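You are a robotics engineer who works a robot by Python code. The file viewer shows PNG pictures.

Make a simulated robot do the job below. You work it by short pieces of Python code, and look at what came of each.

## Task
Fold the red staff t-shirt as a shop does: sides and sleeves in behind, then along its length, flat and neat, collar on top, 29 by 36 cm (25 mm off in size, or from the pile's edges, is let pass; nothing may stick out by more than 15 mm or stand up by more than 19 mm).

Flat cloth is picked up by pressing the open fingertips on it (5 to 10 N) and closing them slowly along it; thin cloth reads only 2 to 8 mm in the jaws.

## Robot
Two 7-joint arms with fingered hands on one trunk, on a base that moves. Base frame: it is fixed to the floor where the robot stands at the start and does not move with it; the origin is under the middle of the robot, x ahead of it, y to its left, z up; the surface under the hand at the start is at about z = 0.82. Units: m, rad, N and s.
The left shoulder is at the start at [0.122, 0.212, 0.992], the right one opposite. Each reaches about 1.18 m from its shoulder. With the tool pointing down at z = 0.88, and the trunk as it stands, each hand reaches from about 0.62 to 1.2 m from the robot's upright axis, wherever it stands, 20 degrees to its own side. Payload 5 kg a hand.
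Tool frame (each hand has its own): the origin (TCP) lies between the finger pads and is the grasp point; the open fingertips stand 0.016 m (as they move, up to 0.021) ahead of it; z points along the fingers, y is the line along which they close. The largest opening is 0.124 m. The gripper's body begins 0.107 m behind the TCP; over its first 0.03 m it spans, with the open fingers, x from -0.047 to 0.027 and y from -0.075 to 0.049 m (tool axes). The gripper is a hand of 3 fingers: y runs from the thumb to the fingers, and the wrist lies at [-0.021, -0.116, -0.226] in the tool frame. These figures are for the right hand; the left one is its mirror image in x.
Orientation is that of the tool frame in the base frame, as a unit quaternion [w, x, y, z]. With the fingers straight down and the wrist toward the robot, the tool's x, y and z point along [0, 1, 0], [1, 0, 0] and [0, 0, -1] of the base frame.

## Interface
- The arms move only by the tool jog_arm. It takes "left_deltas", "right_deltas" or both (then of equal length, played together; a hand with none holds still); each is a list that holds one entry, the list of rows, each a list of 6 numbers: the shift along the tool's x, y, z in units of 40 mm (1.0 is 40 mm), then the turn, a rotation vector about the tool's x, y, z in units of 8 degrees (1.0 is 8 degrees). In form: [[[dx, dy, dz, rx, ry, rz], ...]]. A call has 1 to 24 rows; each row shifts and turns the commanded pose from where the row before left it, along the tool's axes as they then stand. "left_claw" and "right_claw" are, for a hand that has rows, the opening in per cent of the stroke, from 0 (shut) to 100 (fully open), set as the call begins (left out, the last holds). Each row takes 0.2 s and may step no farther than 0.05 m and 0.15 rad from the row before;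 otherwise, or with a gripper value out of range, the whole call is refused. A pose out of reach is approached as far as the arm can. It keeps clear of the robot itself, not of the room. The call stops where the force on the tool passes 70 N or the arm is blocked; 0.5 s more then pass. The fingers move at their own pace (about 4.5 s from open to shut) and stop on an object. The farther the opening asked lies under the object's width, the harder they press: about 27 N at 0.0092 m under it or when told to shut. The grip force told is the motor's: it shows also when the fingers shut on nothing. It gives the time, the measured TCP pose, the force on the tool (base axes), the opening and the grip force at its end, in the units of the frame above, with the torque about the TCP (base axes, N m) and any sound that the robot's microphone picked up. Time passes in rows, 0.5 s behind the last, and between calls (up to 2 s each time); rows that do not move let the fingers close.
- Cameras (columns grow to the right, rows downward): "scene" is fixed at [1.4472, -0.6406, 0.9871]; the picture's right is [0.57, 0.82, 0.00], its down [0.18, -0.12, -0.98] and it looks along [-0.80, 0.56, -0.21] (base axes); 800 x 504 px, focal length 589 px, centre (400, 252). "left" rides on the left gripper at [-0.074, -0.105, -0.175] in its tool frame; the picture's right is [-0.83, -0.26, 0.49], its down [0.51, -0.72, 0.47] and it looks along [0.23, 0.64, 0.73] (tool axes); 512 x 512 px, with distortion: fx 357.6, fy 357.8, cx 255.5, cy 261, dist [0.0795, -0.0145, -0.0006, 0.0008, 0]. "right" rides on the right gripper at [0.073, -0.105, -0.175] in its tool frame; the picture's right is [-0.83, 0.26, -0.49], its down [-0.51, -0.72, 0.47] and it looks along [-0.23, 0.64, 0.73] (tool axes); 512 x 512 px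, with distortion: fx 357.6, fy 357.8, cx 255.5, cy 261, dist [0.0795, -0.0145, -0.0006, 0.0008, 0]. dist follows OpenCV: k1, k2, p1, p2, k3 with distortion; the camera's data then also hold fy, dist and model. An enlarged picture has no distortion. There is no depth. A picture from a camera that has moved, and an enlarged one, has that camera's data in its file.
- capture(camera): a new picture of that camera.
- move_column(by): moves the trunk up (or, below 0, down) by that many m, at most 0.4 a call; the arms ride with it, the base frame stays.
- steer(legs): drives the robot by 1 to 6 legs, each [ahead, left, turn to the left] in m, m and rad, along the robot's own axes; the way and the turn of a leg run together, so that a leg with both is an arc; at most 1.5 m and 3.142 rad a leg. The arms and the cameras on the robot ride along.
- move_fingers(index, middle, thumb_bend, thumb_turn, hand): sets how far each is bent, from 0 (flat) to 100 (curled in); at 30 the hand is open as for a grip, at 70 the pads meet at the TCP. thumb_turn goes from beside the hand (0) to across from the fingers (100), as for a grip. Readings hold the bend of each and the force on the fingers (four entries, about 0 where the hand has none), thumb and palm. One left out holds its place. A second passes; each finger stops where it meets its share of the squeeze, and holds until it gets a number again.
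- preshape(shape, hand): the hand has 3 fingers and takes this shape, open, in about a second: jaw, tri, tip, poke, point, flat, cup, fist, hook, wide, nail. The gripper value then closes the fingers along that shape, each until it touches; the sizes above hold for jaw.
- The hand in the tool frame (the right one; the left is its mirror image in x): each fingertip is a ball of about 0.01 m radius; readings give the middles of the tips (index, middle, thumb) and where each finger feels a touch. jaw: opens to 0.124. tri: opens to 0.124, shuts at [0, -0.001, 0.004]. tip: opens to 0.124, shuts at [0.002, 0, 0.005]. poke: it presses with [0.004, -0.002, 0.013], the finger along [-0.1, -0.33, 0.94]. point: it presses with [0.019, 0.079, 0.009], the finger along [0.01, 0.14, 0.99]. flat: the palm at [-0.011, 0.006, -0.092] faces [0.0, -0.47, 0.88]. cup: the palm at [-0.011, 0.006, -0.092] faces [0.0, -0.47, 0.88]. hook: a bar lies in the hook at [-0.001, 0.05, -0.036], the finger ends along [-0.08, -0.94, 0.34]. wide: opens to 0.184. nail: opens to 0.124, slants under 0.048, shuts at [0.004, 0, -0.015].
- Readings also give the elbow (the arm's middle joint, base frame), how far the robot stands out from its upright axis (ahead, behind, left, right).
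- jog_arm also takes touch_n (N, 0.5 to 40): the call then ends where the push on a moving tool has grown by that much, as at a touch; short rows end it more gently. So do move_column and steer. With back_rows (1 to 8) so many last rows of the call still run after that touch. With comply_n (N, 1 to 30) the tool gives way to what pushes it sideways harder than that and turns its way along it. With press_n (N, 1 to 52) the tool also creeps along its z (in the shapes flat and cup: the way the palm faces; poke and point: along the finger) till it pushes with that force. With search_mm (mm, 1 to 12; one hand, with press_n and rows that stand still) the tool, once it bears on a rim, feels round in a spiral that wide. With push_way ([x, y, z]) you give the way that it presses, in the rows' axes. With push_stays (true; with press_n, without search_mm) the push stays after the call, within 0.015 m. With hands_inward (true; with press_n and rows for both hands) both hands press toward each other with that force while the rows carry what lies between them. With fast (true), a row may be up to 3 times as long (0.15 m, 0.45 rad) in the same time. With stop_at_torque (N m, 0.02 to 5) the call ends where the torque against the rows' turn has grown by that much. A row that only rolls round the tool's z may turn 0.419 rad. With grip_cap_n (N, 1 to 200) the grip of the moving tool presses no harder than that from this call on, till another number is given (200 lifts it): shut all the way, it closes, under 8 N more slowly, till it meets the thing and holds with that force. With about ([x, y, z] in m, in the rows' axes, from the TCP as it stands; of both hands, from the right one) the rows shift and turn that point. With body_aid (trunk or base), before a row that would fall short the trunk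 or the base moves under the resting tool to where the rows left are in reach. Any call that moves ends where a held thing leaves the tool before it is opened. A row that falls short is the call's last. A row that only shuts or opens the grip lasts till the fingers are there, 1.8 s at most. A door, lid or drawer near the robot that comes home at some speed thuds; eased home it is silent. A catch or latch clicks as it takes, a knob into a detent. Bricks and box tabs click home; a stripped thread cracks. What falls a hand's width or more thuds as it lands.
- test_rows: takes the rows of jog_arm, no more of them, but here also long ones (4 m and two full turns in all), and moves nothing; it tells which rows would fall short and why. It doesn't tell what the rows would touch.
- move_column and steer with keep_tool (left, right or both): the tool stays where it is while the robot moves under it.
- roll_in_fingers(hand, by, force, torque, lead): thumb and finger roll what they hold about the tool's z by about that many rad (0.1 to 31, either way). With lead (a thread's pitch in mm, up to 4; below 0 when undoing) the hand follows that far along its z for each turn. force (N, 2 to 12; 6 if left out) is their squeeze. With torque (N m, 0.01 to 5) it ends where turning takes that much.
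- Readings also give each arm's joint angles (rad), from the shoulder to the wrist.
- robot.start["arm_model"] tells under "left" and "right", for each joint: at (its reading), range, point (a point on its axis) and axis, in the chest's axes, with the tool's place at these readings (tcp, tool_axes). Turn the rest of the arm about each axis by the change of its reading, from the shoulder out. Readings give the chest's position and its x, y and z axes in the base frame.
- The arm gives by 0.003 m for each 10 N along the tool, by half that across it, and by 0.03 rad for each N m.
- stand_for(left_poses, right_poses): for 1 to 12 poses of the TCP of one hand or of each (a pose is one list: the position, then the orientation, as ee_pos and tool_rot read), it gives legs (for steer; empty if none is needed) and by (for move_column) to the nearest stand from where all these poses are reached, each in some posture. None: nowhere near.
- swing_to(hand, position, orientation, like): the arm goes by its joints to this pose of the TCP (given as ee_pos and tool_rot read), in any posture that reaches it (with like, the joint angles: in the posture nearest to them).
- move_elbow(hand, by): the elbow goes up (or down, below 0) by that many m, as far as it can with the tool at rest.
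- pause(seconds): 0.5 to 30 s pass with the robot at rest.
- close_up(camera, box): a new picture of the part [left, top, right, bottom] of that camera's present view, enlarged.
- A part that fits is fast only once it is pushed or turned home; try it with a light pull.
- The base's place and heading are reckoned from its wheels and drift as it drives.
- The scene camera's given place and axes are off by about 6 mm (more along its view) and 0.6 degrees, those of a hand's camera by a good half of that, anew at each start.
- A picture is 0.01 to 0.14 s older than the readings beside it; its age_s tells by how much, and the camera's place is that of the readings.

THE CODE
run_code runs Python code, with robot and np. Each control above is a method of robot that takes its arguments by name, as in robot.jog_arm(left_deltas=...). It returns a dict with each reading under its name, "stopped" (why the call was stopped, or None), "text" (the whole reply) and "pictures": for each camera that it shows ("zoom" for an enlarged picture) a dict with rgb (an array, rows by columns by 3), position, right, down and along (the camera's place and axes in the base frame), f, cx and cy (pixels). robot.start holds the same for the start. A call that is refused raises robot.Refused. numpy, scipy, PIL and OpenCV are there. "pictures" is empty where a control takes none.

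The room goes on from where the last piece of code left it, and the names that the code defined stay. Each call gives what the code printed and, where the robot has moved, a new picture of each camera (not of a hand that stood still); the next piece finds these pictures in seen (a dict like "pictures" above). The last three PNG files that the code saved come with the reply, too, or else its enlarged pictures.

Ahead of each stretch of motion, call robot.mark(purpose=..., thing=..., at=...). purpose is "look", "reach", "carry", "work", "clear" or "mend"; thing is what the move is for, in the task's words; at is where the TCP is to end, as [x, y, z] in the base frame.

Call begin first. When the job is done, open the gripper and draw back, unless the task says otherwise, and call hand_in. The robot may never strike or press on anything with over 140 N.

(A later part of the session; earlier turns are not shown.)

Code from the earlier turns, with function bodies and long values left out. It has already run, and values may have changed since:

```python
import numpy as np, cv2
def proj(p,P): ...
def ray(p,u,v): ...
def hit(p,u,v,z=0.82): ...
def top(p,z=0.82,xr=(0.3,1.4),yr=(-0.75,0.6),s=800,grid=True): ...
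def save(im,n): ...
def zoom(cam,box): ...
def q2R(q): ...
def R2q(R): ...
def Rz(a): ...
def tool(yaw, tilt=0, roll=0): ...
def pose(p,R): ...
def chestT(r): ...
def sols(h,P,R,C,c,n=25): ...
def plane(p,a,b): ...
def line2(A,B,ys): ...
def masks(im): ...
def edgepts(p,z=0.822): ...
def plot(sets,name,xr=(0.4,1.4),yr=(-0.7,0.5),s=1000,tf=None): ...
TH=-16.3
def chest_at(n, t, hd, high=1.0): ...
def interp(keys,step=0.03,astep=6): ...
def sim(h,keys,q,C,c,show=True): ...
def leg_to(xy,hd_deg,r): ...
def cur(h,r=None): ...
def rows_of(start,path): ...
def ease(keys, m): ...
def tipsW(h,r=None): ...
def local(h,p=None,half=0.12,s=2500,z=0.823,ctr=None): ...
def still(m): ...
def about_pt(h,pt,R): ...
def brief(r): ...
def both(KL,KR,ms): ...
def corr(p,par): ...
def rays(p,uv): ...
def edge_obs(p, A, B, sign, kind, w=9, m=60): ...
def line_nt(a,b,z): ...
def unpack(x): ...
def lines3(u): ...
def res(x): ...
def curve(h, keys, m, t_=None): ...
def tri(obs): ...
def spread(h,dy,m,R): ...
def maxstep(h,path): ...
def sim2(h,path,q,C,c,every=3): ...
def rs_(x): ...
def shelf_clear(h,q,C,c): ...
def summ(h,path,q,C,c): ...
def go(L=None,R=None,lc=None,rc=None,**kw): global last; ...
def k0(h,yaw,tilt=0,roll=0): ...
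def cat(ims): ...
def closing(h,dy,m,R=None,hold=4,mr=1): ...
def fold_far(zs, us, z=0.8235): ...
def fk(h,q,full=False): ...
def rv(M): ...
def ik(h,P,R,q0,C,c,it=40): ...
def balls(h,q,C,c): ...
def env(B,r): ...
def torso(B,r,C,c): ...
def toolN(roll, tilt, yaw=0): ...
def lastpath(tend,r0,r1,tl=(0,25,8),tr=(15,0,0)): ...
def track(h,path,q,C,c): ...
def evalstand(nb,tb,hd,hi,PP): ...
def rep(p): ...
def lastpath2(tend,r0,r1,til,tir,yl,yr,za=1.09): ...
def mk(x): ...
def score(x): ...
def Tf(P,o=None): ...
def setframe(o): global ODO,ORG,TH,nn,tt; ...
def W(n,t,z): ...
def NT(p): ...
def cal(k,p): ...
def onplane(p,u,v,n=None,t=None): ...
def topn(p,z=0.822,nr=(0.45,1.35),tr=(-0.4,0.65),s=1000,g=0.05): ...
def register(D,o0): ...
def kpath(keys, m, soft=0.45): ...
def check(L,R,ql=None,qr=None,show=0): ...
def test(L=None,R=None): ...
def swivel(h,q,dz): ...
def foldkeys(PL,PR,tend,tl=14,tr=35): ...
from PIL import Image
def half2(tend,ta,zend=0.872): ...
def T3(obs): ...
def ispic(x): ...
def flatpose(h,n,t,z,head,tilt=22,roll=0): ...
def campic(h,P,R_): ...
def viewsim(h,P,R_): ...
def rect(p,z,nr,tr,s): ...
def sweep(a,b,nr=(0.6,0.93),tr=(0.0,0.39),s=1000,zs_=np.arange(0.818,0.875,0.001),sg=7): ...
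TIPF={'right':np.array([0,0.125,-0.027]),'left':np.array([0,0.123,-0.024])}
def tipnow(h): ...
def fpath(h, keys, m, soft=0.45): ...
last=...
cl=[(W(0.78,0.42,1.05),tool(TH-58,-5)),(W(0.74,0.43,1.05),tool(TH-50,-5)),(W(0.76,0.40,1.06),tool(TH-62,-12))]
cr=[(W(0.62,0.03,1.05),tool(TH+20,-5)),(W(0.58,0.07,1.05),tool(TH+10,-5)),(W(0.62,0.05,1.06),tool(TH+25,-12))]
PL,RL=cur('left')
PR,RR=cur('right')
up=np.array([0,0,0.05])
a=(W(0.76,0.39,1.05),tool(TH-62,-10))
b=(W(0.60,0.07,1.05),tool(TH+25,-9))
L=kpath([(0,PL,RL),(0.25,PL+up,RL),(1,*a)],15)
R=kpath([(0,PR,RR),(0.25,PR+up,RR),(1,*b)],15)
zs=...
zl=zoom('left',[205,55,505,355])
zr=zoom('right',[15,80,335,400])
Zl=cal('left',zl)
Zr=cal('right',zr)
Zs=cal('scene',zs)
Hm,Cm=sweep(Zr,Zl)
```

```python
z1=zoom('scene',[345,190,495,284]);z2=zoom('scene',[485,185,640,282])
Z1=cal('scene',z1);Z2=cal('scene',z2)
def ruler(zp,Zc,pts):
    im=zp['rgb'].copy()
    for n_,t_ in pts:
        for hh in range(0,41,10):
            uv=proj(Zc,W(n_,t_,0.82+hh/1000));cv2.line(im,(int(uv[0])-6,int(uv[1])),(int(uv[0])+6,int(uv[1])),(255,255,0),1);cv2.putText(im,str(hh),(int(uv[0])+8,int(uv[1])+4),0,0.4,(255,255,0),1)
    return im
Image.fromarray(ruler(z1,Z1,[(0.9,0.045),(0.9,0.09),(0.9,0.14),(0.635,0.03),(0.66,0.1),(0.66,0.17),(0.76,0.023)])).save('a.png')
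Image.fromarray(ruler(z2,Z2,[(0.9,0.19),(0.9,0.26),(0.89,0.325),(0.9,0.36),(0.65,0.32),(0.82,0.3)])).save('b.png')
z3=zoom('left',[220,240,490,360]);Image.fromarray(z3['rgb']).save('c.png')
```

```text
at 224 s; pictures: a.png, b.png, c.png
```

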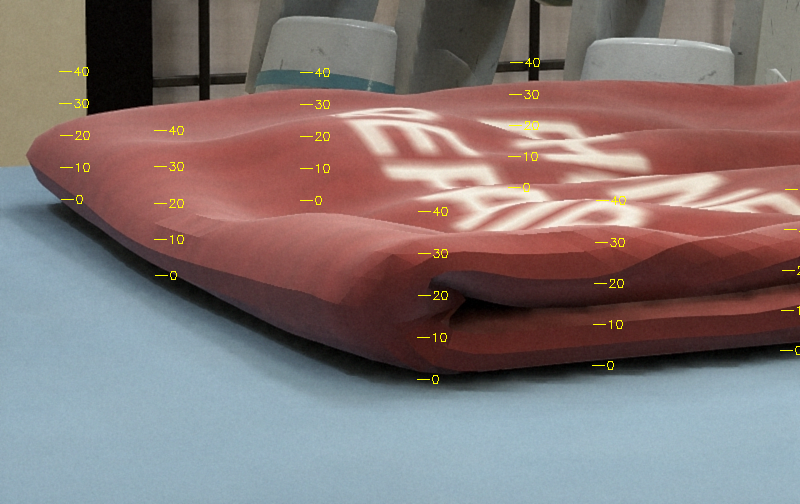

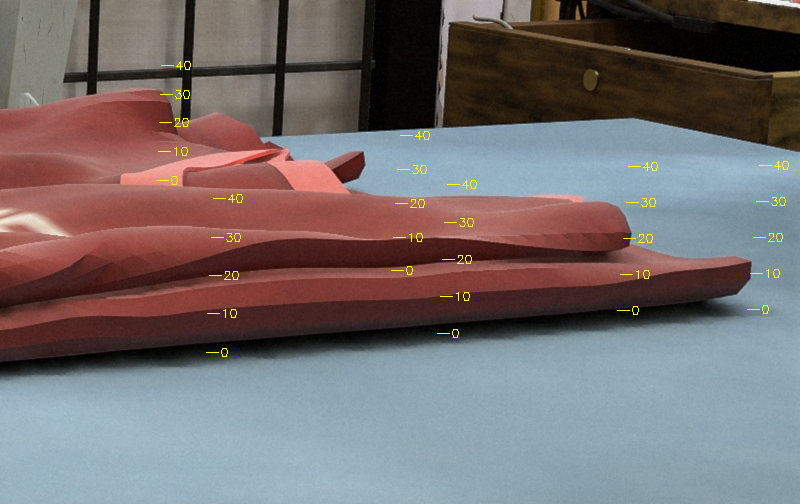

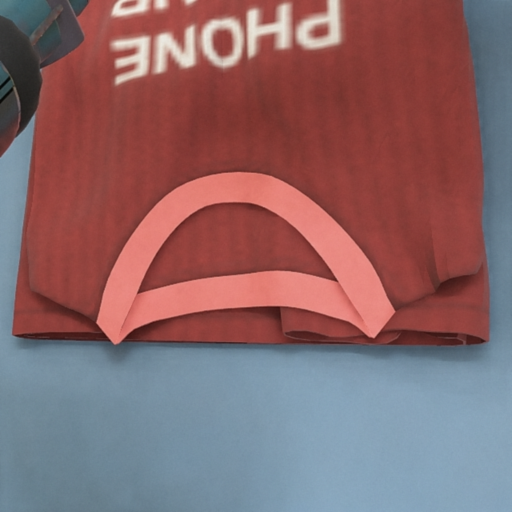

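Request:
hand_in()

```text
Handed in.
```

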